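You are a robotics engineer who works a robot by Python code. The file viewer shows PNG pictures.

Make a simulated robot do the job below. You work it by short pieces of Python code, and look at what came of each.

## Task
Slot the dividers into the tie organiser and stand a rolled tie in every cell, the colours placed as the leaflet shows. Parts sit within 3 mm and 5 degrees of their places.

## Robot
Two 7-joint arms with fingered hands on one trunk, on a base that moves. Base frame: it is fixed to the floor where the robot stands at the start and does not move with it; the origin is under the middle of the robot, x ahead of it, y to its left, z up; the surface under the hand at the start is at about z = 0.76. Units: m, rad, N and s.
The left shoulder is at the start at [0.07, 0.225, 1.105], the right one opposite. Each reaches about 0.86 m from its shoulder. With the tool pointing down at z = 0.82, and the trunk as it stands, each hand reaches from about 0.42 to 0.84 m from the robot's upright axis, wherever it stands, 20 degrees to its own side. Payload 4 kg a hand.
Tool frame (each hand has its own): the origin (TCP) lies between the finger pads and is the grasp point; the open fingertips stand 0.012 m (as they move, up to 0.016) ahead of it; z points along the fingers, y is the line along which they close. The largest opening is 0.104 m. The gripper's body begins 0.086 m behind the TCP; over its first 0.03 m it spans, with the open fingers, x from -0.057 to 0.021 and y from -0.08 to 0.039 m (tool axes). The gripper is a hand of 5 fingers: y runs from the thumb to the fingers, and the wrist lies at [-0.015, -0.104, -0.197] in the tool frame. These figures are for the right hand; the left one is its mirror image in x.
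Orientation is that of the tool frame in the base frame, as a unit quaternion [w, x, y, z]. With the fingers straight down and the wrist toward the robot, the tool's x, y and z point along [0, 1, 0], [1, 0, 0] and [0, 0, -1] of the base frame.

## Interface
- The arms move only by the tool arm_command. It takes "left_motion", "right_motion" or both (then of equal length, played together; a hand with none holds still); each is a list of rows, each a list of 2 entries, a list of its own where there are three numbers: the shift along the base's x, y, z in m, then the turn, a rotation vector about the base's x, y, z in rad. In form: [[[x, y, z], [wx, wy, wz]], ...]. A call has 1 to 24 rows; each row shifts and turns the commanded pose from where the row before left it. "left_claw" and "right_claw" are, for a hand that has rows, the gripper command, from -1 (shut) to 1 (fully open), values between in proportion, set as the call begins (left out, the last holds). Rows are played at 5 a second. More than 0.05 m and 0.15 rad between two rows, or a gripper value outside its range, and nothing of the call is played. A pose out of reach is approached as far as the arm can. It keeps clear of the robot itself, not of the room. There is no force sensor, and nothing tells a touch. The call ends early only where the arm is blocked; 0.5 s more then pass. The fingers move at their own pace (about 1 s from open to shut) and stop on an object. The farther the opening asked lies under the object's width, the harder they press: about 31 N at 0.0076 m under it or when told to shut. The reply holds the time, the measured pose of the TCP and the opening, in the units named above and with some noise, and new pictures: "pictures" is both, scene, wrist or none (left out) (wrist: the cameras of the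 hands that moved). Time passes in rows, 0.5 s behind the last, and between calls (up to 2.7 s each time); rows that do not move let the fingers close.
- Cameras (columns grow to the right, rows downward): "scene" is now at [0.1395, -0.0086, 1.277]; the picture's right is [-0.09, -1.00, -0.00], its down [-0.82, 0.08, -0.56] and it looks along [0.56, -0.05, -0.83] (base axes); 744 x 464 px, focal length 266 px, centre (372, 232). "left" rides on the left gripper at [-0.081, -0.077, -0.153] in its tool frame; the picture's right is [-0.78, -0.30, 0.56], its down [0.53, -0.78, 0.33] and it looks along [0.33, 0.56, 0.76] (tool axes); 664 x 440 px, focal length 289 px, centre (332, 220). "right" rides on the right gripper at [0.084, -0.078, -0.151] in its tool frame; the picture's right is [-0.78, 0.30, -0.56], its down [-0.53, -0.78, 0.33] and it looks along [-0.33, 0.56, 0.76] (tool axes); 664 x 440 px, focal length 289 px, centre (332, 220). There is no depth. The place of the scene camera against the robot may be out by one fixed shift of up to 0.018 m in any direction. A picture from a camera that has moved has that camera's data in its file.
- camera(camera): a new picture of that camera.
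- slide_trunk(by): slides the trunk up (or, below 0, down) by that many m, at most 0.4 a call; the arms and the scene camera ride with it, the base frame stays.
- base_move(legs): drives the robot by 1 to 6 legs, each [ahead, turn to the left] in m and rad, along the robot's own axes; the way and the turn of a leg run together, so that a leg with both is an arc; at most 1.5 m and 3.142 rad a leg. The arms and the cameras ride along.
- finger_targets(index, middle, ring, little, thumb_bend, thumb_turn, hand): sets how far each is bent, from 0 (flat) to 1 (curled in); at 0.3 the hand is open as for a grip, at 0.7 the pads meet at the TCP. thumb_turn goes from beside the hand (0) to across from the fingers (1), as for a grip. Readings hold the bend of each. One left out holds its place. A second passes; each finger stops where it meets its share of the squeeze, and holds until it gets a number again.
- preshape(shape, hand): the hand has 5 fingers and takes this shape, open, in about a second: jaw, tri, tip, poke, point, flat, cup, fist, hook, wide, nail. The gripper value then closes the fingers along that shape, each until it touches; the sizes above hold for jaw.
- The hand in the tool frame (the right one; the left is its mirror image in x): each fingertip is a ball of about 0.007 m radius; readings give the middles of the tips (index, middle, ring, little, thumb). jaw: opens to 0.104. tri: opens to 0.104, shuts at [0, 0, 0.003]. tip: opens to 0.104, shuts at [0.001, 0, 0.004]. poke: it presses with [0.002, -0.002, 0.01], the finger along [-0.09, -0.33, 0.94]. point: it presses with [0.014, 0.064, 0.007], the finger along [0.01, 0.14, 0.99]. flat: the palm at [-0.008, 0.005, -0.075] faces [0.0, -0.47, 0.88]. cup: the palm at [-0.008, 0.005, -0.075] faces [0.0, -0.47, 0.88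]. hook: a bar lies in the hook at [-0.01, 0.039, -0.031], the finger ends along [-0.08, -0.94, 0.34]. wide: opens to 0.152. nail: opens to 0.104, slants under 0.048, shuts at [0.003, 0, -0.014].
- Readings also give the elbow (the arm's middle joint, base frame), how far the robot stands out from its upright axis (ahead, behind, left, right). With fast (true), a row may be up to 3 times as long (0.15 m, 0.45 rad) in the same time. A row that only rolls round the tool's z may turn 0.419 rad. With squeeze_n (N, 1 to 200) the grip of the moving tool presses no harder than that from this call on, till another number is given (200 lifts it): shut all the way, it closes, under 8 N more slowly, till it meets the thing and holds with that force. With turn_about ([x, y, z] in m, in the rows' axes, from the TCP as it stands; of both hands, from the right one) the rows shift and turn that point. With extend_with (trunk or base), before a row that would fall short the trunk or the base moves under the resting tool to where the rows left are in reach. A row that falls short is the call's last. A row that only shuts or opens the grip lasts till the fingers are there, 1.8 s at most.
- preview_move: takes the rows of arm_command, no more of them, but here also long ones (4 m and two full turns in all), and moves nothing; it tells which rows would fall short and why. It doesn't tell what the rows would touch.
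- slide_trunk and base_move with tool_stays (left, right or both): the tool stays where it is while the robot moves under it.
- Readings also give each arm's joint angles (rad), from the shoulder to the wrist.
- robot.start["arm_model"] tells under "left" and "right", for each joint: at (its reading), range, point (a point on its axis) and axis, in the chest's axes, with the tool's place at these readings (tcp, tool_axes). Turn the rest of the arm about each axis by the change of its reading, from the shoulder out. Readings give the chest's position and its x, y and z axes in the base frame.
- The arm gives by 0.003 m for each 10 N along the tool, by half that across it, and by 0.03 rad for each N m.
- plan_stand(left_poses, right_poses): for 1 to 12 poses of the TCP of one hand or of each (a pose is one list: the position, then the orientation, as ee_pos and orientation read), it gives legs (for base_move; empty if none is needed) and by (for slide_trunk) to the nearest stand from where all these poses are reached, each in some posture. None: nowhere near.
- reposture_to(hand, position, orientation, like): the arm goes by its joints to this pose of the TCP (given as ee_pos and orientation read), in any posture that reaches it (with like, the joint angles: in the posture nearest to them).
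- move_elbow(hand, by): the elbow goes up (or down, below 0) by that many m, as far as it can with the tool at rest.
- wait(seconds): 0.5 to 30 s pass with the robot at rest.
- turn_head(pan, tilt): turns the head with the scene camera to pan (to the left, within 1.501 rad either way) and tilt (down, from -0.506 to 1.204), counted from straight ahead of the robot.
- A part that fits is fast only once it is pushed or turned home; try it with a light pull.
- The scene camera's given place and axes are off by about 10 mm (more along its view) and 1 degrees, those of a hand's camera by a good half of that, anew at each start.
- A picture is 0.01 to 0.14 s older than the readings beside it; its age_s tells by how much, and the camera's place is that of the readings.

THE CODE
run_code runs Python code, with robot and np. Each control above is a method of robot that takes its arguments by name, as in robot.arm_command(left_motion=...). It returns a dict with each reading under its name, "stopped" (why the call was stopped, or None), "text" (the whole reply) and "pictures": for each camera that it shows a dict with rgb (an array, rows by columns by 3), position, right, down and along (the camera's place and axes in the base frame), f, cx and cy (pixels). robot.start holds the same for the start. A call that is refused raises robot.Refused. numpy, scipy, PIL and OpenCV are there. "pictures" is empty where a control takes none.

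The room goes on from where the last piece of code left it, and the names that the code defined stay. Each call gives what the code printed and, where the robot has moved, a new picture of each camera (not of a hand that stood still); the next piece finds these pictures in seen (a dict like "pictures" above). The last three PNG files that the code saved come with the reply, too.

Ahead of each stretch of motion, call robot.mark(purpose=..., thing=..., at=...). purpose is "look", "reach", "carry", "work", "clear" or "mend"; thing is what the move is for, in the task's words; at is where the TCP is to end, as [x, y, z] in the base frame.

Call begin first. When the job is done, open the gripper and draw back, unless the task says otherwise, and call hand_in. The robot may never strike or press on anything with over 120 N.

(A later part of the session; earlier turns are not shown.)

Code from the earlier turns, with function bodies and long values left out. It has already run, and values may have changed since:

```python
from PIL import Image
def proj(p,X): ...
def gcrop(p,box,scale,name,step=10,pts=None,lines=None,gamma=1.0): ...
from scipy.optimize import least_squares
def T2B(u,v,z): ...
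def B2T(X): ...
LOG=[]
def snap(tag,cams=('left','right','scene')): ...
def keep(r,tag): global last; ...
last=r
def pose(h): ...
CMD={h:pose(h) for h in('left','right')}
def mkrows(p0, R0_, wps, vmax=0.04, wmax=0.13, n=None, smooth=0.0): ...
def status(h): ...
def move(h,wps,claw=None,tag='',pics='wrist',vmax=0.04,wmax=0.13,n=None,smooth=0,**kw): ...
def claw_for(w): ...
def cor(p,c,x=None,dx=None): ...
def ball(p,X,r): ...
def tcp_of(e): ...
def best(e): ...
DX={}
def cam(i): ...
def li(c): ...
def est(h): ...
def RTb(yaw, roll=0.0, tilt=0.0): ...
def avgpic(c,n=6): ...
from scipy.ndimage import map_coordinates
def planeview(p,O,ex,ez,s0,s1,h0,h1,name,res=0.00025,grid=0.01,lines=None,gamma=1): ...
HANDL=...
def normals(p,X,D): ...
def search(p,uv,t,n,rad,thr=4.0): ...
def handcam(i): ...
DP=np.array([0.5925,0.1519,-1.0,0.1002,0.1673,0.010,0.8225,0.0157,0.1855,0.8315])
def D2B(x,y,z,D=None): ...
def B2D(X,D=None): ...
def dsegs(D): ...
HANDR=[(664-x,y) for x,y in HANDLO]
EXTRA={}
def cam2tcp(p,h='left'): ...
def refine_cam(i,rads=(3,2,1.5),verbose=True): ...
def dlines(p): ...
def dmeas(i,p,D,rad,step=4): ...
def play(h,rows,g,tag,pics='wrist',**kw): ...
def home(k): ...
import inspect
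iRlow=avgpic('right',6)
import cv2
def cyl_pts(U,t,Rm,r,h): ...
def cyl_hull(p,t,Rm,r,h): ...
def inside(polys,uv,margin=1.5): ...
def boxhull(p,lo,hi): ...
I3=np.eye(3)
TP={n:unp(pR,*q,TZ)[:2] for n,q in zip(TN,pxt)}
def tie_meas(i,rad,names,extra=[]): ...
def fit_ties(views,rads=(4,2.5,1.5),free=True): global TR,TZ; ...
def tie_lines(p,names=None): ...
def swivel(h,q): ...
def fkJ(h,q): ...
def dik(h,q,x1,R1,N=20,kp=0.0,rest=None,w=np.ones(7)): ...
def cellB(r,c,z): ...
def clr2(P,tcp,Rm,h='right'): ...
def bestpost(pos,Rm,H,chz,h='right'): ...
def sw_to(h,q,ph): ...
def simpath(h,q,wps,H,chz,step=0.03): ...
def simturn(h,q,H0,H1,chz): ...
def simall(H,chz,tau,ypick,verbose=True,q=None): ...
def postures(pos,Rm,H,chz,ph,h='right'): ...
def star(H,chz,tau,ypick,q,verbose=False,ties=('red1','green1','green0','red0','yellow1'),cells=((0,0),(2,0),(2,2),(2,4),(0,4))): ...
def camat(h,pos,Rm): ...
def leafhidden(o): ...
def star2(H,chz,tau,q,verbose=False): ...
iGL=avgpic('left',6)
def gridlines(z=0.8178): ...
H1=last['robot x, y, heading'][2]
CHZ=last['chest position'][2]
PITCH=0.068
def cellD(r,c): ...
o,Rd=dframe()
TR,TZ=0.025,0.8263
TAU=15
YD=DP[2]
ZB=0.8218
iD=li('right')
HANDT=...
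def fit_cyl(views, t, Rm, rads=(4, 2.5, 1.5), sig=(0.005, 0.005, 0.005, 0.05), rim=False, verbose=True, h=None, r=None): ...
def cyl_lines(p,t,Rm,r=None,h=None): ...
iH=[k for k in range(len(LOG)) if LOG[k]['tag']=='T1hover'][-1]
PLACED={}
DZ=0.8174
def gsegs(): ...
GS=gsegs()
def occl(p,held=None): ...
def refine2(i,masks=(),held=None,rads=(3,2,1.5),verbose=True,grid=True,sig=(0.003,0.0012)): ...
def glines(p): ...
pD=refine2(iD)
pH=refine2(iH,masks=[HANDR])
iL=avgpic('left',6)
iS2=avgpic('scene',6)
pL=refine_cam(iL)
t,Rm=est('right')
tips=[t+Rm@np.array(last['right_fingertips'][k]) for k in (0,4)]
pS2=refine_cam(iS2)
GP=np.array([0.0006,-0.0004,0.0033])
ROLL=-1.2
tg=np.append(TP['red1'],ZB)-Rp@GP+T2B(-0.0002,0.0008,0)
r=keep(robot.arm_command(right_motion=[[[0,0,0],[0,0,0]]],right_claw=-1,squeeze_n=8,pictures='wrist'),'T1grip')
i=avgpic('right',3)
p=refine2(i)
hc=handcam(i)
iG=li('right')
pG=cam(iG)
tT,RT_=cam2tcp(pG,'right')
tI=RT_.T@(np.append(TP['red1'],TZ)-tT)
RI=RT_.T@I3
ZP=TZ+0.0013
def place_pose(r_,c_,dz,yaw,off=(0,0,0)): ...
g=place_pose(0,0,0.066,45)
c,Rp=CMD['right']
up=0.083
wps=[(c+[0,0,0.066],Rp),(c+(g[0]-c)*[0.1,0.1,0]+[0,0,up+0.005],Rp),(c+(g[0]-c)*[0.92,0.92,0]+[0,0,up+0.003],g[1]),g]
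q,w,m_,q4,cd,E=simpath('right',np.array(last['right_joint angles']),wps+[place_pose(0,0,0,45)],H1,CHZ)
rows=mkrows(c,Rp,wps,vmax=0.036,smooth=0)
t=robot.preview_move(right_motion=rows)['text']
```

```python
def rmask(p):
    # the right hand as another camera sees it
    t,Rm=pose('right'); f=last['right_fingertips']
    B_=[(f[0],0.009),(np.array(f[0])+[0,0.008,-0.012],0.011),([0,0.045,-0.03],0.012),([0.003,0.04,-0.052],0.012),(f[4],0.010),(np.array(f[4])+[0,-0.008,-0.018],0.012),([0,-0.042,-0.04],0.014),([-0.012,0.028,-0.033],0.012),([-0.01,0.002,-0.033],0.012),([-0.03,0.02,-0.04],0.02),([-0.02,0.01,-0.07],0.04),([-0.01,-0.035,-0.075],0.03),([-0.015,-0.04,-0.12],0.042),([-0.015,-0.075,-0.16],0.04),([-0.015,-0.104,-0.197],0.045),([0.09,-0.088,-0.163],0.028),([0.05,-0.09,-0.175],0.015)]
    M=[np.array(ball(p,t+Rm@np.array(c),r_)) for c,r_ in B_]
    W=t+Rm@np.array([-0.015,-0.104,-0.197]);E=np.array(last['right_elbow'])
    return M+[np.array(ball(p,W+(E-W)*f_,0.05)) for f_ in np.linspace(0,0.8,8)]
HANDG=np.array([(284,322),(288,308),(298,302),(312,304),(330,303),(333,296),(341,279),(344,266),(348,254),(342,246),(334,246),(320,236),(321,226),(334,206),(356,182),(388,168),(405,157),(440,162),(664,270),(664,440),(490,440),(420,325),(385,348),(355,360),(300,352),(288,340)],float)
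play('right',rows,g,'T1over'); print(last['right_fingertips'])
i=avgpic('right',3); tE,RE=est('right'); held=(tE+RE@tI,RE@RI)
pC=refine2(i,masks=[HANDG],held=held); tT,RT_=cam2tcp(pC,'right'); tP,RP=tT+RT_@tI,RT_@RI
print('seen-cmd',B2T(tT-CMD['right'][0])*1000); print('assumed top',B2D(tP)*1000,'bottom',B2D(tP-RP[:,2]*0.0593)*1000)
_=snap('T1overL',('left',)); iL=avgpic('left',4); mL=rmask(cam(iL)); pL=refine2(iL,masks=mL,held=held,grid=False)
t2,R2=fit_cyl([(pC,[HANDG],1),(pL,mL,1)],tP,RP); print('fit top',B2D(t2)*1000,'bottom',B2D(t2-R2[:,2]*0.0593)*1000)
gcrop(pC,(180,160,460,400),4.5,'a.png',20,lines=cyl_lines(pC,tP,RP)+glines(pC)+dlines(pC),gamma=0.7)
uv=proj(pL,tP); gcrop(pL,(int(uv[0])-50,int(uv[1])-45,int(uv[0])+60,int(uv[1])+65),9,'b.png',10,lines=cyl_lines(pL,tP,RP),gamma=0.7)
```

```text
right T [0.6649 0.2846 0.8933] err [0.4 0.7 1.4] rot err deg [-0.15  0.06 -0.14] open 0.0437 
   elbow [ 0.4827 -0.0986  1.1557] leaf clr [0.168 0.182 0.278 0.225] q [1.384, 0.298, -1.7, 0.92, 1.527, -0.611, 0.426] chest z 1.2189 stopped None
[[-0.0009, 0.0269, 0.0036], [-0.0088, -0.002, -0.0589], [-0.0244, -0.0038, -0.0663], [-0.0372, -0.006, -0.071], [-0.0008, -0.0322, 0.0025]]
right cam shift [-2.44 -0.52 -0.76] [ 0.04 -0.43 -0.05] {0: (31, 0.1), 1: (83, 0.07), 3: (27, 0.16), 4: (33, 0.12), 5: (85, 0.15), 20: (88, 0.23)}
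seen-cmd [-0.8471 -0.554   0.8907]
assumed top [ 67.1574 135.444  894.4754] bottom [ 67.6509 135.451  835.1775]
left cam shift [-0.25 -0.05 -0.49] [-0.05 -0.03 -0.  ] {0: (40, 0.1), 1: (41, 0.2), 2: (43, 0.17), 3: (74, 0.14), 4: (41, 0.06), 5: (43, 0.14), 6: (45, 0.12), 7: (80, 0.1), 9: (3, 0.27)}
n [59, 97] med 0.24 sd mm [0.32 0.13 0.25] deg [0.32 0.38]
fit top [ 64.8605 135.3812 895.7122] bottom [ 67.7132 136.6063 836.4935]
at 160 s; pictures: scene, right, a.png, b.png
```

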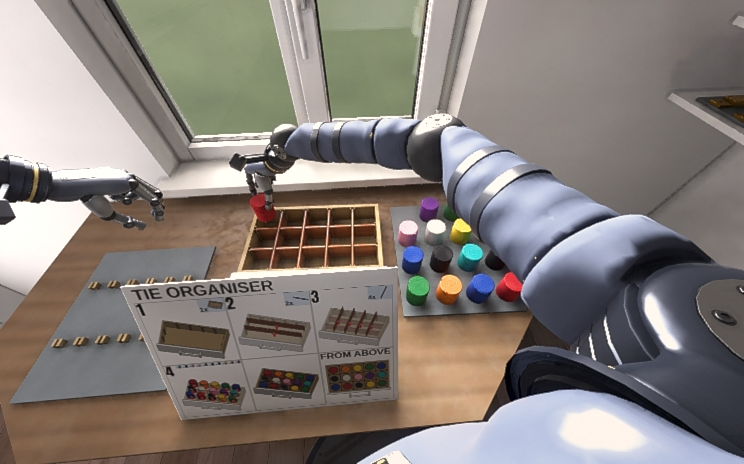

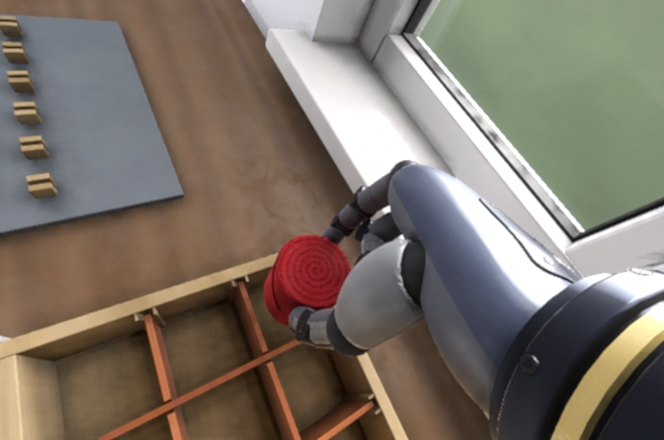

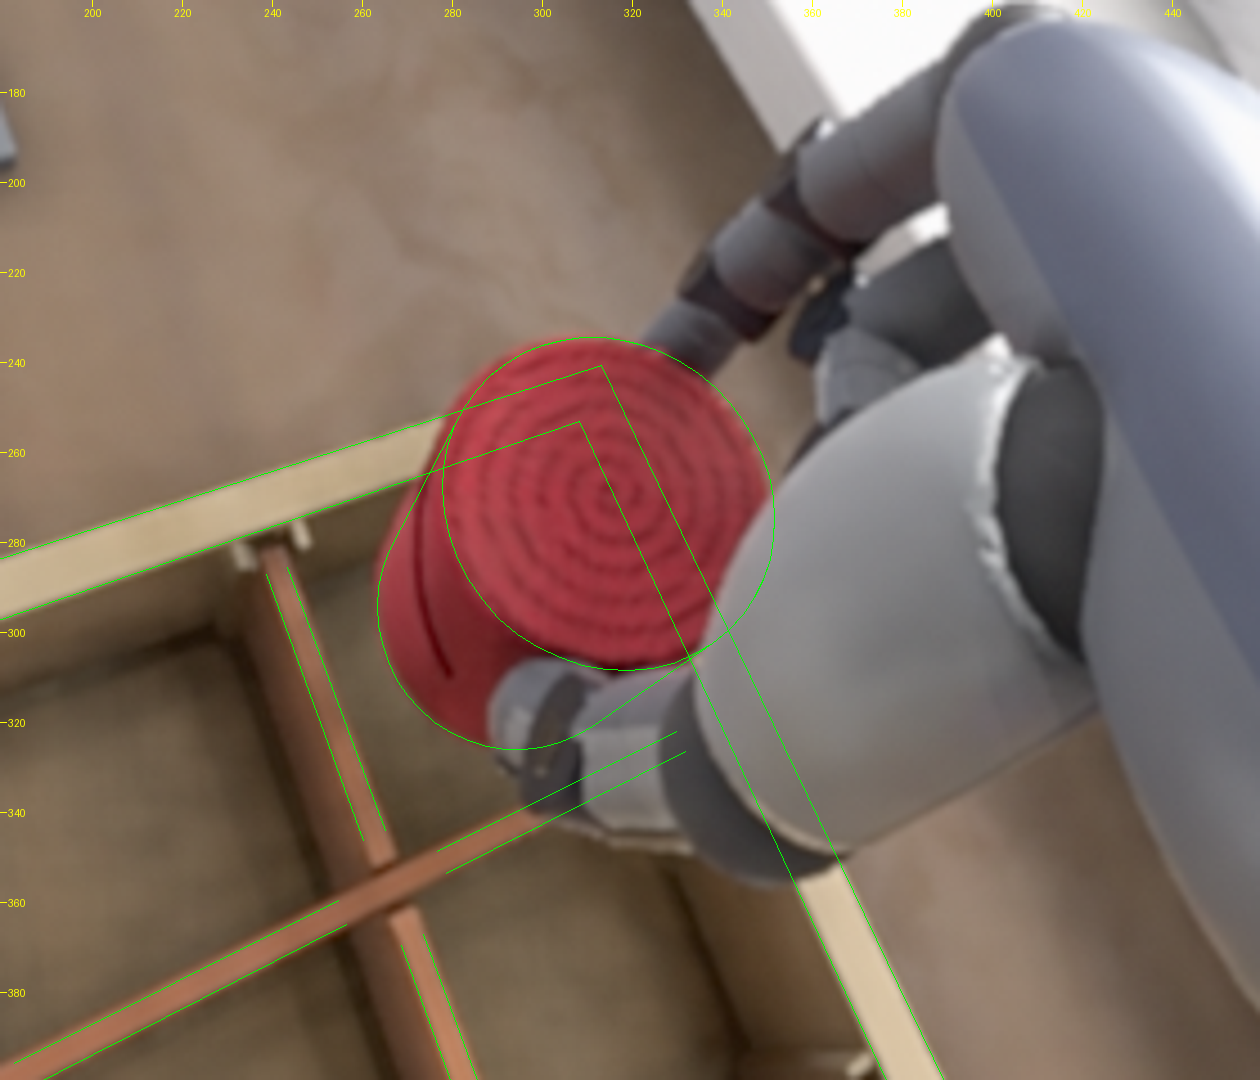

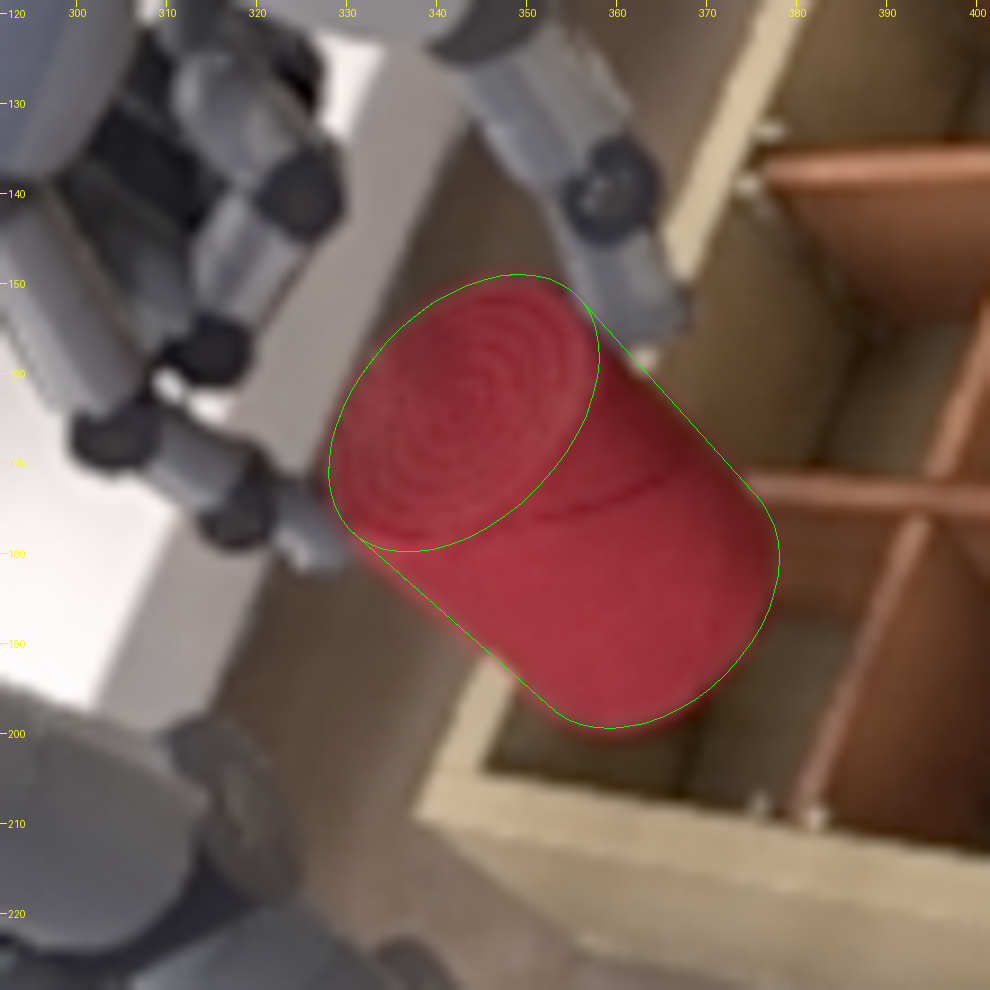

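```python
def track(i0,i1,c=(315.5,269),rad=26):
    # shift of the tie's top texture between two pictures of the hand camera
    g_=lambda i:(lambda a:cv2.GaussianBlur(a,(0,0),0.7)/(cv2.GaussianBlur(a,(0,0),4)+8))(np.asarray(LOG[i]['p']['rgb'],np.float32).sum(2))
    A,B_=g_(i0),g_(i1); yy,xx=np.mgrid[-rad:rad+1,-rad:rad+1]; k=(xx**2+yy**2<=rad**2)&(xx+0.5*yy<22); x,y=xx[k].astype(float),yy[k].astype(float)
    a=map_coordinates(A,[c[1]+y,c[0]+x],order=1); a=(a-a.mean())/a.std()
    def f(z):
        b=map_coordinates(B_,[c[1]+z[1]+(1+z[2])*y+z[3]*x,c[0]+z[0]+(1+z[2])*x-z[3]*y],order=1); return (b-b.mean())/b.std()-a
    z0=min(([dx,dy,0,0] for dx in np.arange(-5,5.1,1) for dy in np.arange(-5,5.1,1)),key=lambda z:(f(z)**2).mean())
    r=least_squares(f,z0,x_scale=[1,1,0.03,0.03],diff_step=None); return r.x,1-(r.fun**2).mean()/2
iO=li('right'); print(track(iG,iO))
c,Rc=CMD['right']; d=Rd@np.array([0.0004,0.0008,0]); 
g=(c+d+[0,0,-0.0673],Rc)
move('right',[(c+d+[0,0,-0.02],Rc),g],tag='T1in',vmax=0.014); print(last['right_fingertips'])
i=avgpic('right',3); print(track(iO,i)); tE,RE=est('right'); held=(tE+RE@tI,RE@RI)
pC=refine2(i,masks=[HANDG],held=held); tT,RT_=cam2tcp(pC,'right'); tP,RP=tT+RT_@tI,RT_@RI
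print('seen-cmd',B2T(tT-CMD['right'][0])*1000); print('assumed top',B2D(tP)*1000,'bottom',B2D(tP-RP[:,2]*0.0593)*1000)
_=snap('T1inL',('left',)); iL=avgpic('left',4); mL=rmask(cam(iL)); pL=refine2(iL,masks=mL,held=held,grid=False)
gcrop(pC,(180,160,460,400),4.5,'a.png',20,lines=cyl_lines(pC,cellB(0,0,ZP),I3)+glines(pC)+dlines(pC),gamma=0.7)
uv=proj(pL,tP); gcrop(pL,(int(uv[0])-50,int(uv[1])-45,int(uv[0])+60,int(uv[1])+65),9,'b.png',10,lines=cyl_lines(pL,cellB(0,0,ZP),I3),gamma=0.7)
```

```text
(array([ 0.1503,  0.3497, -0.0001, -0.0039]), np.float32(0.97043204))
right T [0.6662 0.2845 0.8256] err [ 1.3 -0.2  1. ] rot err deg [-0.04  0.03 -0.15] open 0.0435 
   elbow [ 0.4605 -0.0744  1.1091] leaf clr [0.125 0.134 0.275 0.225] q [1.243, 0.213, -1.639, 0.726, 1.562, -0.538, 0.253] chest z 1.219 stopped None
[[-0.0009, 0.0269, 0.0036], [-0.0088, -0.002, -0.0589], [-0.0244, -0.0038, -0.0663], [-0.0372, -0.006, -0.071], [-0.0012, -0.0338, 0.0026]]
(array([-0.1683,  0.3597,  0.0017, -0.001 ]), np.float32(0.98605144))
right cam shift [-1.55  0.53 -1.22] [-0.14 -0.19  0.05] {0: (32, 0.24), 1: (113, 0.19), 4: (34, 0.28), 5: (118, 0.13), 20: (70, 0.21)}
seen-cmd [ 0.2961 -0.4432 -0.1755]
assumed top [ 68.7012 136.37   826.1085] bottom [ 69.0509 136.262  766.8096]
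left cam shift [ 0.01  0.08 -0.37] [-0.05 -0.05 -0.06] {0: (38, 0.08), 1: (41, 0.21), 2: (43, 0.15), 3: (74, 0.14), 4: (32, 0.07), 5: (43, 0.13), 6: (44, 0.11), 7: (80, 0.09), 9: (3, 0.13)}
at 162 s; pictures: scene, right, a.png, b.png
```

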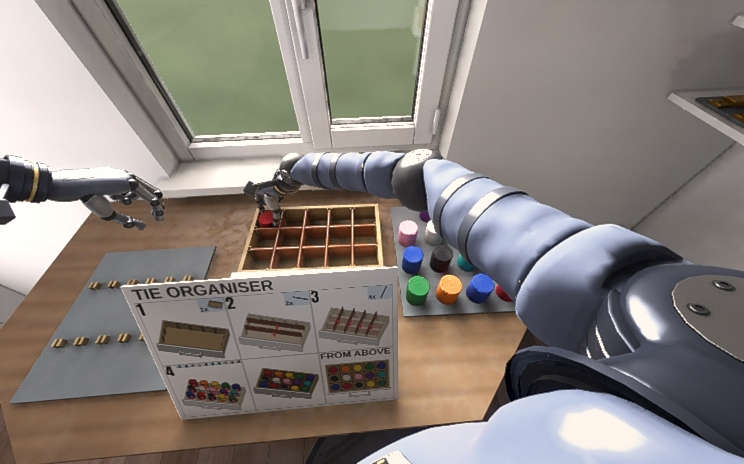

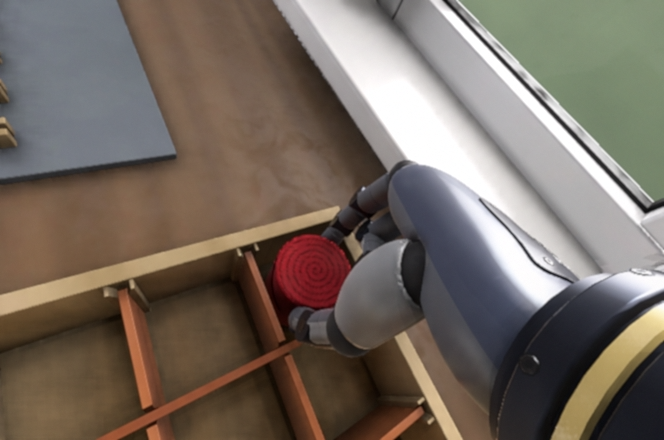

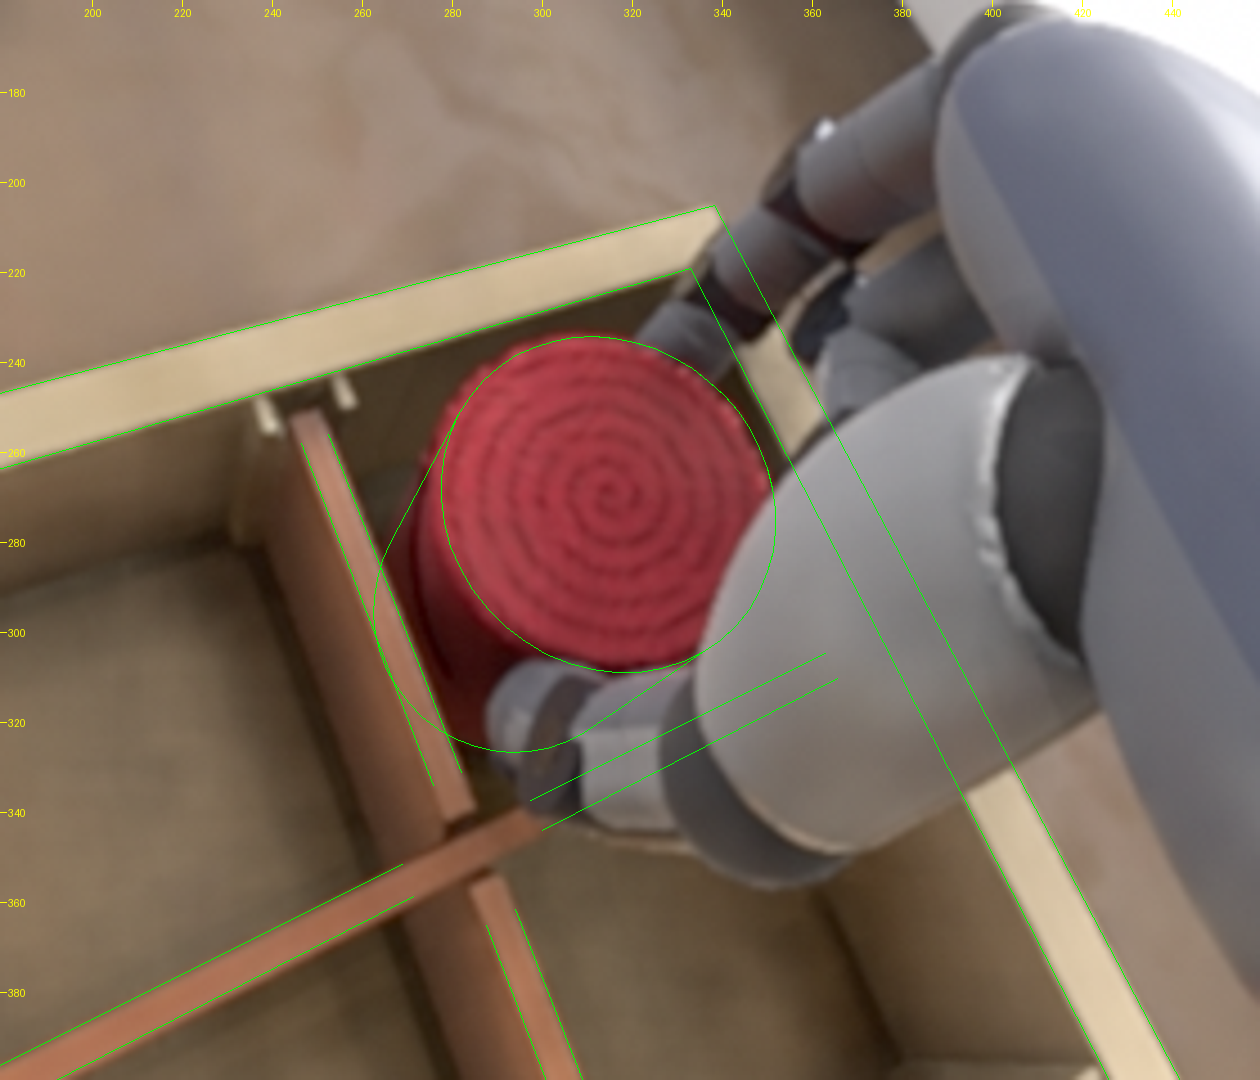

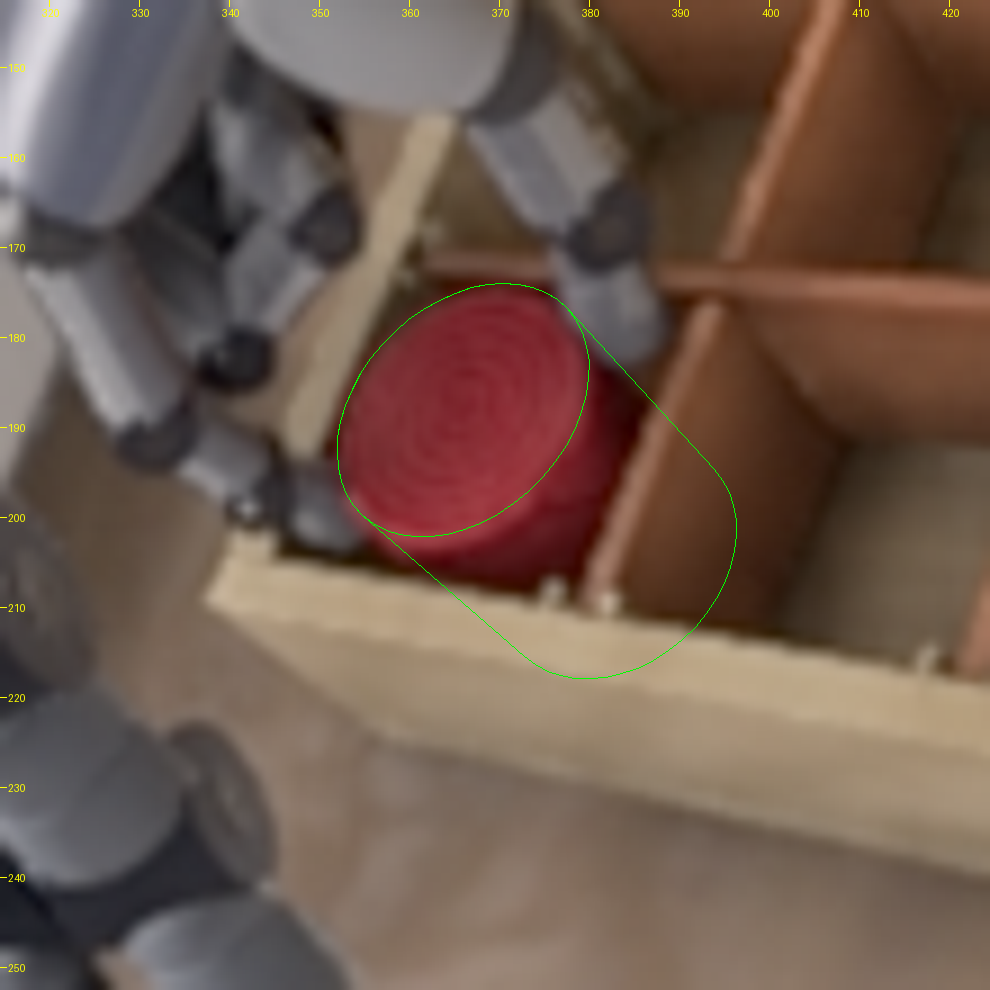

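```python
iI=li('right')
robot.mark(purpose='clear',thing='red tie',at=(CMD['right'][0]+[0,0,0.04]).tolist())
r=keep(robot.arm_command(right_motion=[[[0,0,0],[0,0,0]]],right_claw=claw_for(0.0545),pictures='wrist'),'T1rel'); status('right'); print(r['right_fingertips'],r['clock'])
i=avgpic('right',3); print(track(iI,i))
pC=refine2(i,masks=[HANDT,HANDG],held=held); tT,RT_=cam2tcp(pC,'right'); print('seen-cmd',B2T(tT-CMD['right'][0])*1000)
_=snap('T1relL',('left',)); iL2=avgpic('left',4); mL=rmask(cam(iL2)); pL=refine2(iL2,masks=mL,held=held,grid=False)
gcrop(pC,(180,160,460,400),4.5,'a.png',20,lines=cyl_lines(pC,cellB(0,0,TZ),I3)[1:],gamma=0.7)
uv=proj(pL,tP); gcrop(pL,(int(uv[0])-50,int(uv[1])-45,int(uv[0])+60,int(uv[1])+65),9,'b.png',10,lines=cyl_lines(pL,cellB(0,0,TZ),I3)[1:],gamma=0.7)
# floor height from the foot of the short dividers
for ii in (iGL,86,80,77,69):
    p=cam(ii); out=[]
    for v in (-0.102,-0.034,0.034,0.102):
        X=np.array([D2B(u,v+0.002,0.7677) for u in np.concatenate([np.linspace(-0.09,-0.045,8),np.linspace(0.0,0.025,5)])]); uv,tt,nn=normals(p,X,np.tile(Rd[:,0],(len(X),1)))
        m_,ok=search(p,uv,tt,nn,2.5); s=((proj(p,X+[0,0,0.001])-uv)*nn).sum(1); e=((m_-uv)*nn).sum(1)/s
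        out.append(round(767.7+float(np.median(e[ok])),1) if ok.sum()>4 else None)
    print(ii,out)
```

```text
right T [0.6649 0.2849 0.8259] err [-0.   0.2  1.3] rot err deg [-0.13  0.17 -0.13] open 0.0522 
   elbow [ 0.4605 -0.0744  1.1091] leaf clr [0.125 0.134 0.274 0.224] q [1.243, 0.213, -1.641, 0.728, 1.56, -0.539, 0.257] chest z 1.2186 stopped None
[[-0.0003, 0.0315, 0.0047], [-0.0088, -0.002, -0.0589], [-0.0244, -0.0038, -0.0663], [-0.0372, -0.006, -0.071], [-0.0002, -0.0354, 0.0031]] 163.8
(array([ 0.8853,  0.0646, -0.01  , -0.0002]), np.float32(0.9806312))
right cam shift [-2.42 -0.01 -1.51] [-0.02 -0.34  0.  ] {0: (33, 0.28), 1: (111, 0.17), 4: (35, 0.29), 5: (118, 0.15), 20: (58, 0.33)}
seen-cmd [-0.9719  0.7604 -0.1506]
left cam shift [-0.02 -0.09 -0.61] [ 0.   -0.03 -0.05] {0: (37, 0.05), 1: (41, 0.2), 2: (43, 0.17), 3: (74, 0.16), 4: (30, 0.07), 5: (42, 0.14), 6: (44, 0.16), 7: (80, 0.13), 9: (3, 0.13)}
82 [766.3, 766.2, 766.5, 766.0]
86 [766.4, 766.6, 766.6, 766.2]
80 [770.6, 766.9, 767.1, 766.1]
77 [766.7, 766.9, 772.5, None]
69 [765.7, 764.5, 765.2, None]
at 164 s; pictures: scene, right, a.png, b.png
```

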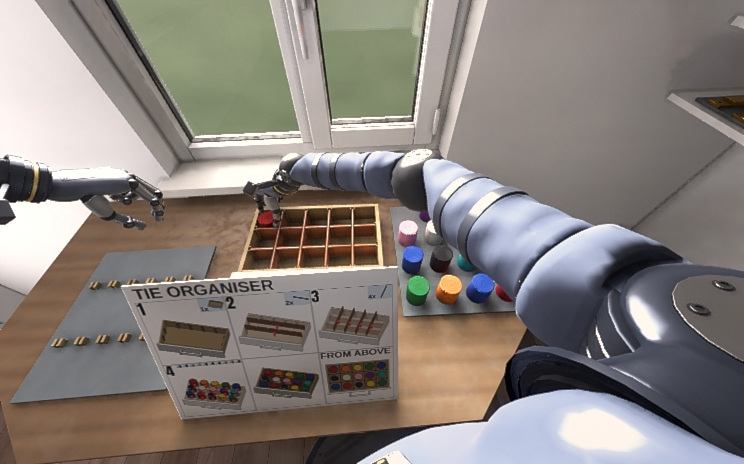

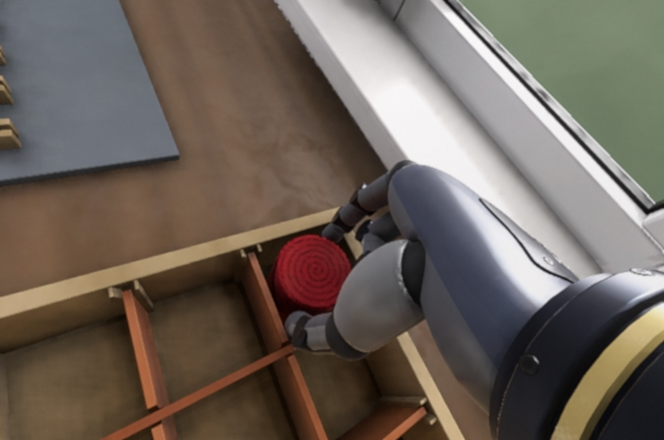

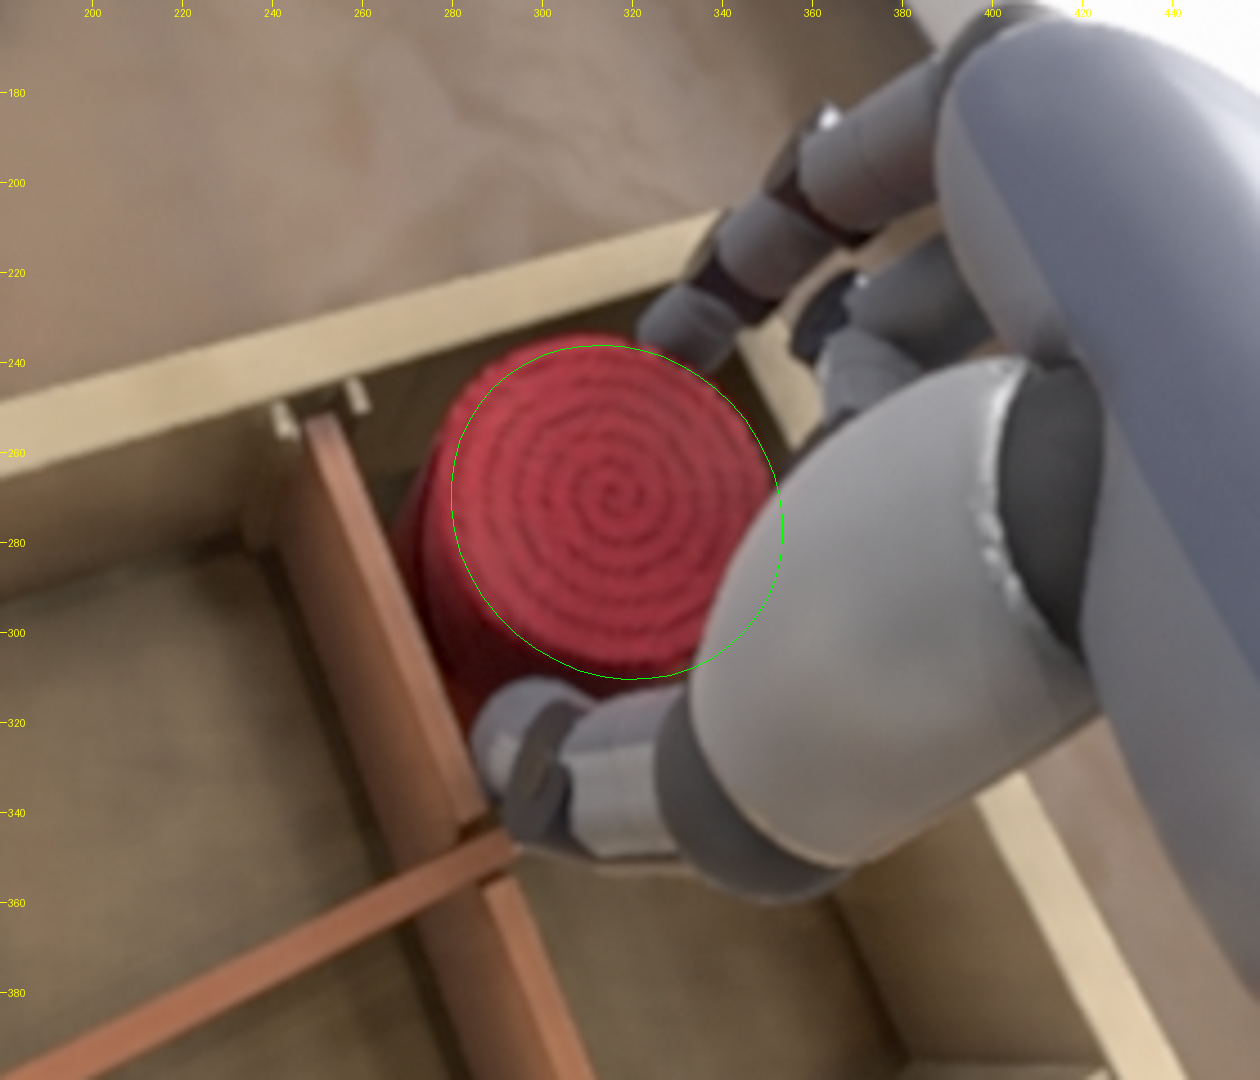

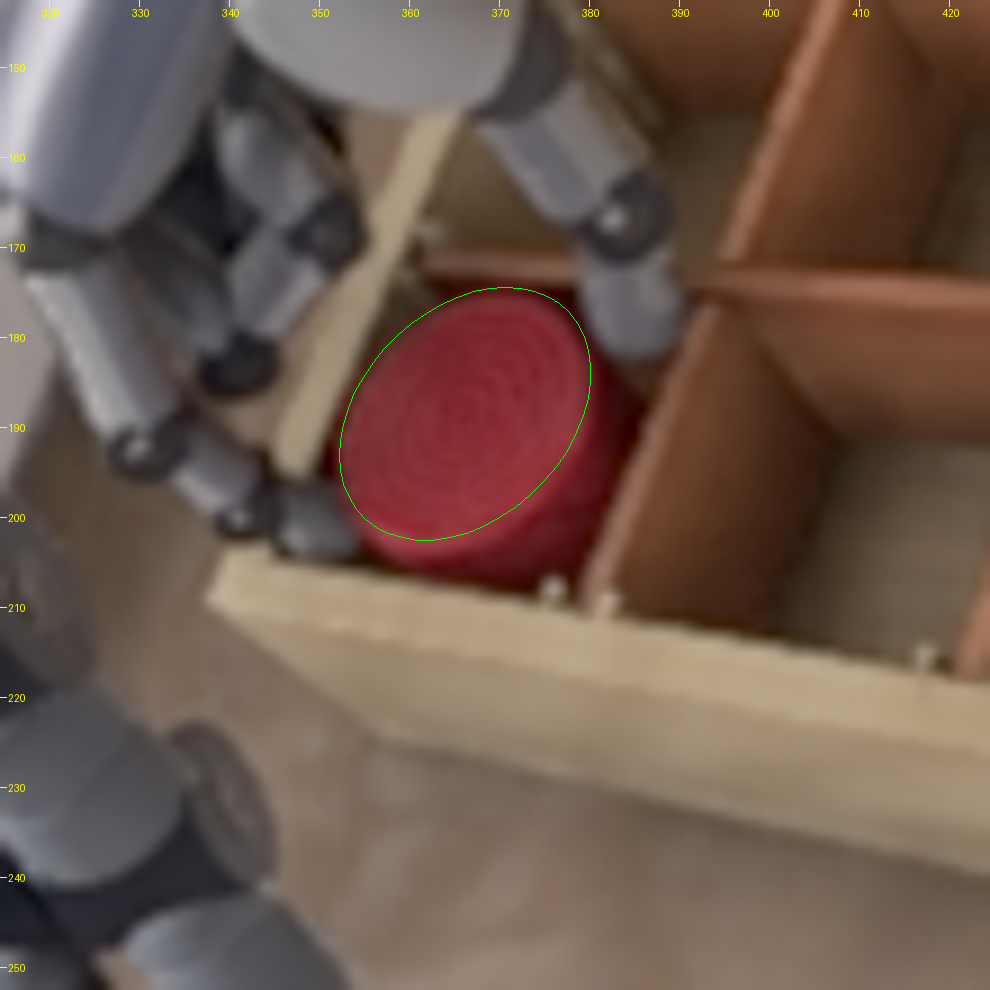

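```python
iRel=i
def fit_top(views,t,rads=(3,2,1.5),sig=(0.004,0.004,0.004),verbose=True,r=None,farside=True):
    # fit the top circle (upright tie); uses the far rim (silhouette), where the top face meets the background
    t0=t.copy(); r=r or TR; an=np.linspace(0,2*np.pi,96,endpoint=False); C=np.stack([np.cos(an),np.sin(an),0*an],1); D=np.stack([-np.sin(an),np.cos(an),0*an],1)
    for rad in rads:
        M=[]
        for p,masks,w in views:
            o=p['position']-t; d=np.hypot(o[0],o[1]); far=(C@o/d<(r/d+0.05)) if farside else np.ones(96,bool)
            uv,tt,nn=normals(p,t+r*C,D); m_,ok=search(p,uv,tt,nn,rad); ok&=far&~inside(masks,uv,1.5); M.append((p,C[ok],m_[ok],nn[ok],w))
        f=lambda x:np.concatenate([w*((proj(p,x+r*U)-m_)*nn).sum(1) for p,U,m_,nn,w in M if len(U)]+[(x-t0)/np.array(sig)*0.5])
        res=least_squares(f,t,loss='cauchy',f_scale=max(0.4,rad/4),x_scale=1e-3); t=res.x
    sd=np.sqrt(np.diag(np.linalg.inv(res.jac.T@res.jac)))*0.5
    if verbose: print('n',[len(m[1]) for m in M],'med',np.median(np.abs(res.fun)).round(2),'sd',(sd*1000).round(2))
    return t
for nm,(a,b) in (('before',(iI,iL)),('after',(iRel,iL2))):
    V=[(cam(a),[HANDG,HANDT],1),(cam(b),mL[:7],1)]
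    print(nm,'top far',B2D(fit_top(V,cellB(0,0,TZ)))*1000,'all',B2D(fit_top(V,cellB(0,0,TZ),farside=False))*1000)
# same fit on the mat
V=[(cam(iD),[HANDT],1),(cam(iH),[HANDR],1),(cam(77),[],1),(cam(65),[],1),(cam(iRlow),[],1)]
print('mat',B2T(fit_top(V,np.append(TP['red1'],TZ)))*1000,B2T(fit_top(V,np.append(TP['red1'],TZ),farside=False))*1000,B2T(np.append(TP['red1'],TZ))*1000)
for n in ('pink','blue1','green0','black0','white'):
    V=[(cam(51),[HANDL],1),(cam(58),[HANDL],1),(cam(iRlow),[],1),(cam(87),[],1)]+([(cam(iD),[HANDT],1),(cam(iH),[HANDR],1)] if n=='pink' else [])
    print(n,B2T(fit_top(V,np.append(TP[n],TZ))-np.append(TP[n],TZ))*1000)
```

```text
n [25, 39] med 0.37 sd [0.31 0.14 0.42]
n [46, 74] med 0.43 sd [0.19 0.12 0.35]
before top far [ 65.7814 135.9058 829.6103] all [ 66.7895 136.6602 827.5781]
n [17, 39] med 0.52 sd [0.43 0.18 0.38]
n [46, 77] med 0.3 sd [0.21 0.13 0.34]
after top far [ 70.365  137.271  825.2443] all [ 66.8634 138.1211 825.9881]
n [38, 16, 51, 51, 51] med 0.22 sd [0.13 0.11 0.12]
n [73, 43, 96, 96, 96] med 0.32 sd [0.12 0.09 0.14]
mat [ 690.4551 -104.8034  826.5189] [ 691.2379 -104.5131  826.2311] [ 691.1396 -105.6189  826.3   ]
n [53, 52, 52, 52, 78, 83] med 0.28 sd [0.04 0.05 0.11]
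pink [-0.0978  0.0847 -0.3444]
n [52, 52, 53, 53] med 0.21 sd [0.1  0.13 0.13]
blue1 [0.1537 0.0911 0.2077]
n [53, 52, 57, 57] med 0.5 sd [0.15 0.13 0.18]
green0 [-0.2285  0.0494 -0.2218]
n [52, 51, 54, 54] med 0.14 sd [0.1  0.12 0.11]
black0 [-0.7428 -0.1593 -0.7251]
n [52, 52, 53, 53] med 0.19 sd [0.12 0.22 0.15]
white [0.2188 0.4991 0.1332]
at 164 s; pictures: none, as the robot has not moved
```

```python
ims=[]
for i,t in ((iD,np.append(TP['pink'],TZ)),(iH,np.append(TP['pink'],TZ)),(iD,np.append(TP['red1'],TZ)),(iH,np.append(TP['purple'],TZ)),(iRel,cellB(0,0,0.8258)),(iI,cellB(0,0,0.827)),(iL2,cellB(0,0,0.8258)),(51,np.append(TP['green0'],TZ))):
    an=np.linspace(0,2*np.pi,60)
    a,_,_=planeview(cam(i),t,-Rd[:,1],Rd[:,0],-0.03,0.03,-0.03,0.03,'t.png',res=0.00016,grid=0.01,gamma=0.7,lines=[[(0.025*np.cos(x),0.025*np.sin(x)) for x in an],[(-0.001,0),(0.001,0)],[(0,-0.001),(0,0.001)]]); ims.append(Image.open('t.png').copy())
W=Image.new('RGB',(1520,760))
for k,im in enumerate(ims): W.paste(im,((k%4)*380,(k//4)*380))
W.save('a.png'); import os; os.remove('t.png')
```

```text
at 164 s; pictures: a.png
```

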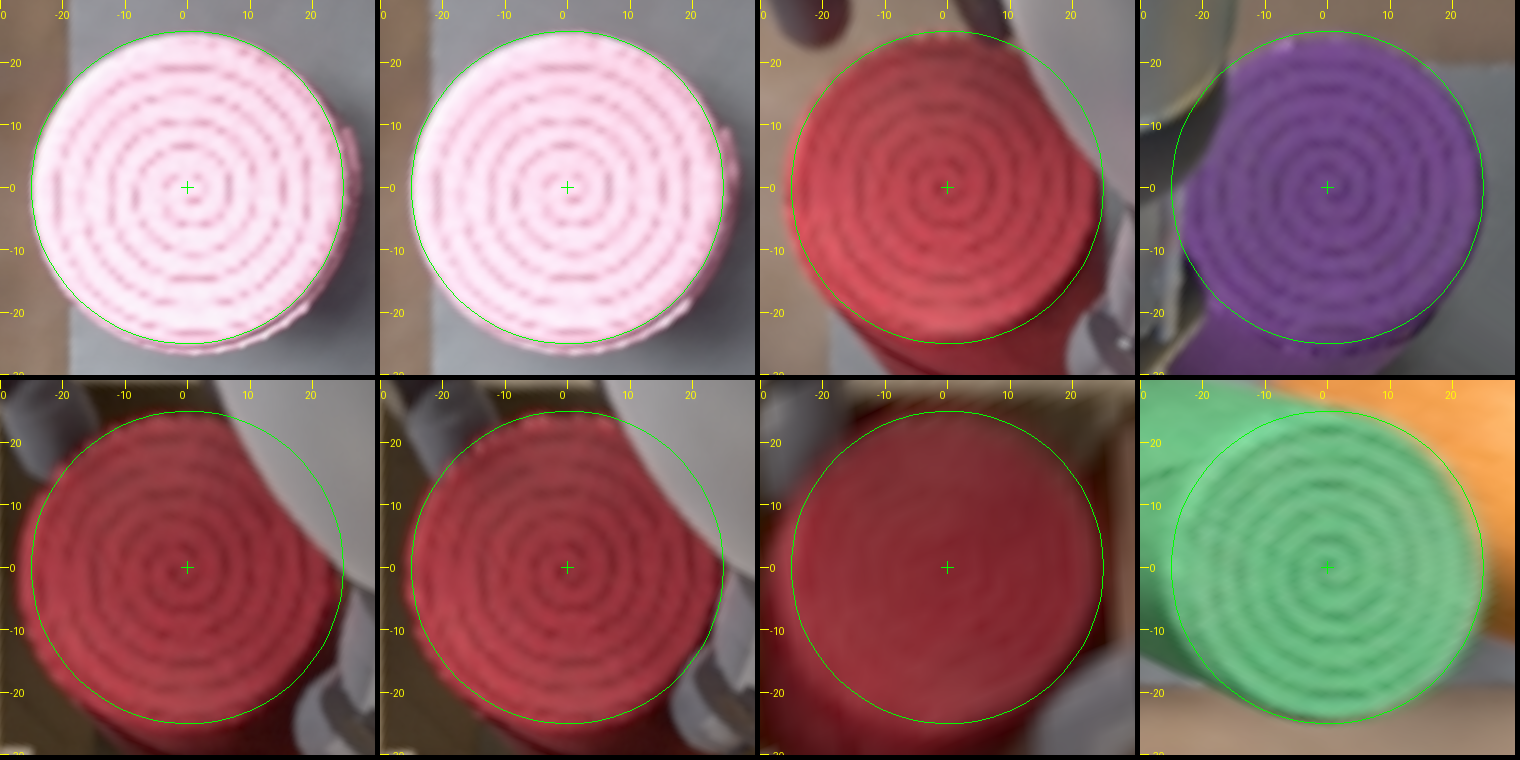

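```python
from scipy.optimize import minimize
def polymask(shape,polys,grow=2):
    m=np.zeros(shape,np.uint8)
    for P_ in polys:
        if P_ is not None: cv2.fillPoly(m,[np.round(np.clip(P_,-3000,3000)).astype(np.int32)],1)
    return cv2.dilate(m,np.ones((2*grow+1,2*grow+1),np.uint8))>0
SP=dict(pitch=0.0042,sg=1)
def spiral(p,t,masks=(),freez=False,freep=False,R=I3,search_r=0.003):
    a=np.asarray(p['rgb'],np.float32).sum(2); H_,W_=a.shape; bad=polymask(a.shape,masks)
    uv=proj(p,t); sc=p['f']/np.linalg.norm(t-p['position']); rr=int(0.04*sc*1.6)
    yy,xx=np.mgrid[max(0,int(uv[1])-rr):min(H_,int(uv[1])+rr),max(0,int(uv[0])-rr):min(W_,int(uv[0])+rr)]
    if xx.size==0: return t,0,0,0
    d=p['along']+p['right']*((xx-p['cx'])/p['f'])[...,None]+p['down']*((yy-p['cy'])/p['f'])[...,None]; o=p['position']; n=R[:,2]
    def loc(tt,dd): return ((o+dd*(((tt-o)@n)/(dd@n))[...,None])-tt)@R
    pitch=SP['pitch']
    for it in range(2):
        L=loc(t,d); r0=np.hypot(L[...,0],L[...,1]); k=(r0<(0.0205 if it==0 else 0.022))&~bad[yy,xx]
        if k.sum()<150: return t,0,0,0
        A=a[yy,xx]; kf=k.astype(np.float32); s=0.003*sc; lo=cv2.GaussianBlur(A*kf,(0,0),s)/(cv2.GaussianBlur(kf,(0,0),s)+1e-6); hp=(A/(lo+5)-1)[k]; hp=hp-hp.mean(); hp=np.clip(hp,-2.5*hp.std(),2.5*hp.std()); hp/=hp.std(); dk=d[k]
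        def score(x):
            L=loc(t+np.array([x[0],x[1],x[2] if freez else 0])*1e-3,dk); r_=np.hypot(L[:,0],L[:,1]); th=np.arctan2(L[:,1],L[:,0])
            return -np.abs(np.mean(hp*np.exp(1j*(2*np.pi*r_/(pitch*(1+x[2]*0.005*freep))+SP['sg']*th))))
        x0=np.zeros(3)
        if it==0:
            g_=np.arange(-search_r*1e3,search_r*1e3+0.01,0.75); x0=min((np.array([x,y,0]) for x in g_ for y in g_),key=score)
        res=minimize(score,x0,method='Nelder-Mead',options=dict(initial_simplex=x0+np.vstack([np.zeros(3),0.4*np.eye(3)]),xatol=0.01,fatol=1e-5))
        x=res.x; t=t+np.array([x[0],x[1],x[2] if freez else 0])*1e-3
        if freep: pitch*=1+x[2]*0.005
    return t,round(-res.fun,2),pitch,int(k.sum())
for sg in (1,-1):
    SP['sg']=sg
    for pt in (0.004,0.0042,0.0044):
        SP['pitch']=pt; t,s,pi_,n=spiral(cam(iH),np.append(TP['pink'],TZ),freep=True); print(sg,pt,s,round(pi_*1000,3),B2T(t-np.append(TP['pink'],TZ))*1000)
```

```text
1 0.004 0.33 4.207 [ 1.2122 -0.6661  0.    ]
1 0.0042 0.33 4.207 [ 1.212  -0.6665  0.    ]
1 0.0044 0.33 4.207 [ 1.2121 -0.666   0.    ]
-1 0.004 0.6 4.231 [-0.7805 -0.1965  0.    ]
-1 0.0042 0.6 4.231 [-0.7803 -0.1968  0.    ]
-1 0.0044 0.6 4.231 [-0.7802 -0.1969  0.    ]
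at 164 s; pictures: none, as the robot has not moved
```

```python
SP['sg']=-1; SP['pitch']=0.00423
for n,views in (('pink',(iH,iD,iG,51,53,54)),('red1',(iH,iD,iG)),('purple',(iH,iD,iG)),('green0',(51,53,54,iRlow,87)),('blue1',(51,53,54,iRlow,87)),('orange',(51,53,iRlow,87)),('red0',(iRlow,87)),('teal',(iRlow,87))):
    for i in views:
        if LOG[i]['cam']=='left' and i in (53,54): refine_cam(i,verbose=False)
        t0=np.append(TP[n],TZ); t,s,pi_,k=spiral(cam(i),t0,[HANDT,HANDG] if i in (iD,iG) else [HANDR] if LOG[i]['cam']=='right' else [HANDL],freep=True); print(n,i,s,k,round(pi_*1000,3),(B2T(t-t0)*1000).round(2))
```

```text
pink 89 0.6 4956 4.231 [-0.78 -0.2   0.  ]
pink 90 0.58 7487 4.232 [-0.9  -0.21  0.  ]
pink 93 0.58 7754 4.233 [-0.86 -0.23  0.  ]
pink 51 0.57 770 4.229 [-0.26 -0.62  0.  ]
Traceback (most recent call last):
  File "code39", line 12, in refine_cam
    K,al,m,n=dmeas(i,cor(best(LOG[i]),c,None,dx),DP,rad,step=3); Sg=dsegs(DP); X=Sg[K,0]+al[:,None]*(Sg[K,1]-Sg[K,0])
             ~~~~~^^^^^^^^^^^^^^^^^^^^^^^^^^^^^^^^^^^^^^^^^^^^^
  File "code63", line 4, in dmeas
    K,al,m,n=_dmeas(i,p,D,rad,step); ok=K!=8 if (LOG[i]['cam']=='left' and i>19) else np.ones(len(K),bool)
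             ~~~~~~^^^^^^^^^^^^^^^^
  File "code36", line 26, in dmeas
    m,ok=search(p,uv,t,n,rad,thr=6); ok&=~inmask(polymask(masks_for(i,p),np.asarray(p['rgb']).shape),uv)
                                                 ~~~~~~~~^^^^^^^^^^^^^^^^^^^^^^^^^^^^^^^^^^^^^^^^^^^
  File "code128", line 4, in polymask
    m=np.zeros(shape,np.uint8)
TypeError: 'list' object cannot be interpreted as an integer
at 164 s; pictures: none, as the robot has not moved
```

```python
import linecache,re
polymask2=polymask
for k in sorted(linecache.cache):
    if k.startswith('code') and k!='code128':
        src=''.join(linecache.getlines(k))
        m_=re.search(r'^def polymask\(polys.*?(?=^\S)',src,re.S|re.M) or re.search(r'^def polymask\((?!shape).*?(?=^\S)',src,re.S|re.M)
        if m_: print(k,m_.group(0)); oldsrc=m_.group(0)
exec(oldsrc)
exec(inspect.getsource(spiral).replace('polymask(','polymask2('))
# names I may have replaced in this context
allsrc={k:''.join(linecache.getlines(k)) for k in linecache.cache if k.startswith('code')}
defs={}
for k,s in allsrc.items():
    for n in re.findall(r'^def (\w+)',s,re.M): defs.setdefault(n,[]).append(int(k[4:]))
print({n:v for n,v in defs.items() if len(v)>1 and max(v)>104})
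```

```text
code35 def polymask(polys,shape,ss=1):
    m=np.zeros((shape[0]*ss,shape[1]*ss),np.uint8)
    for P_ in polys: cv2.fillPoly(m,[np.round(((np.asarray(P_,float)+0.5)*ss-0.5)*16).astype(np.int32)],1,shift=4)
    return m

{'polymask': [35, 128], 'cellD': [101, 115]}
at 164 s; pictures: none, as the robot has not moved
```

```python
for n,views in (('red1',(iH,iD,iG)),('purple',(iH,iD,iG)),('green0',(51,53,54,iRlow,87)),('blue1',(51,53,54,iRlow,87)),('orange',(51,53,iRlow,87)),('red0',(iRlow,87)),('teal',(iRlow,87))):
    for i in views:
        if LOG[i]['cam']=='left' and i in (53,54): refine_cam(i,verbose=False)
        t0=np.append(TP[n],TZ); t,s,pi_,k=spiral(cam(i),t0,[HANDT,HANDG] if i in (iD,iG) else [HANDR] if LOG[i]['cam']=='right' else [HANDL],freep=True); print(n,i,s,k,round(pi_*1000,3),(B2T(t-t0)*1000).round(2))
for i in (iO,iI,iRel):
    t0=cellB(0,0,0.8945 if i==iO else 0.826); t,s,pi_,k=spiral(cam(i),t0,[HANDT,HANDG],freez=True); print(i,s,(B2D(t)*1000).round(2), (B2D(spiral(cam(i),t0,[HANDT,HANDG])[0])*1000).round(2))
```

```text
red1 89 0.61 925 4.235 [-0.56 -0.12  0.  ]
red1 90 0.59 2973 4.254 [0.31 0.52 0.  ]
red1 93 0.58 2946 4.254 [-0.36  0.55  0.  ]
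purple 89 0.61 2505 4.23 [-0.44 -0.5   0.  ]
purple 90 0.6 4243 4.232 [-0.47 -0.64  0.  ]
purple 93 0.6 4379 4.229 [-0.43 -0.64  0.  ]
green0 51 0.62 1481 4.23 [-0.36 -0.83  0.  ]
green0 53 0.61 1680 4.247 [-1.36 -1.47  0.  ]
green0 54 0.62 998 4.253 [-0.93 -1.32  0.  ]
green0 72 0.63 1189 4.238 [-0.08 -0.11  0.  ]
green0 87 0.62 1046 4.234 [-0.2  -0.03  0.  ]
blue1 51 0.59 1045 4.228 [-0.24 -0.76  0.  ]
blue1 53 0.59 1137 4.237 [-0.8  -1.22  0.  ]
blue1 54 0.58 1191 4.225 [-0.53 -1.02  0.  ]
blue1 72 0.55 770 4.236 [-0.03 -0.06  0.  ]
blue1 87 0.51 692 4.231 [-0.18  0.02  0.  ]
orange 51 0.57 911 4.222 [-0.45 -0.88  0.  ]
orange 53 0.59 287 4.248 [-1.22 -1.83  0.  ]
orange 72 0.62 1091 4.207 [-0.03 -0.15  0.  ]
orange 87 0.61 965 4.217 [-0.2  -0.04  0.  ]
red0 72 0.59 928 4.23 [-0.01 -0.26  0.  ]
red0 87 0.56 830 4.249 [-0.24 -0.16  0.  ]
teal 72 0.52 668 4.263 [ 0.14 -0.04  0.  ]
teal 87 0.48 605 4.292 [-0.07  0.    0.  ]
94 0.59 [ 65.93 135.28 896.36] [ 66.76 135.69 894.5 ]
96 0.6 [ 67.38 136.11 827.69] [ 68.14 136.48 826.  ]
98 0.6 [ 67.22 137.32 826.47] [ 67.43 137.42 826.  ]
at 164 s; pictures: none, as the robot has not moved
```

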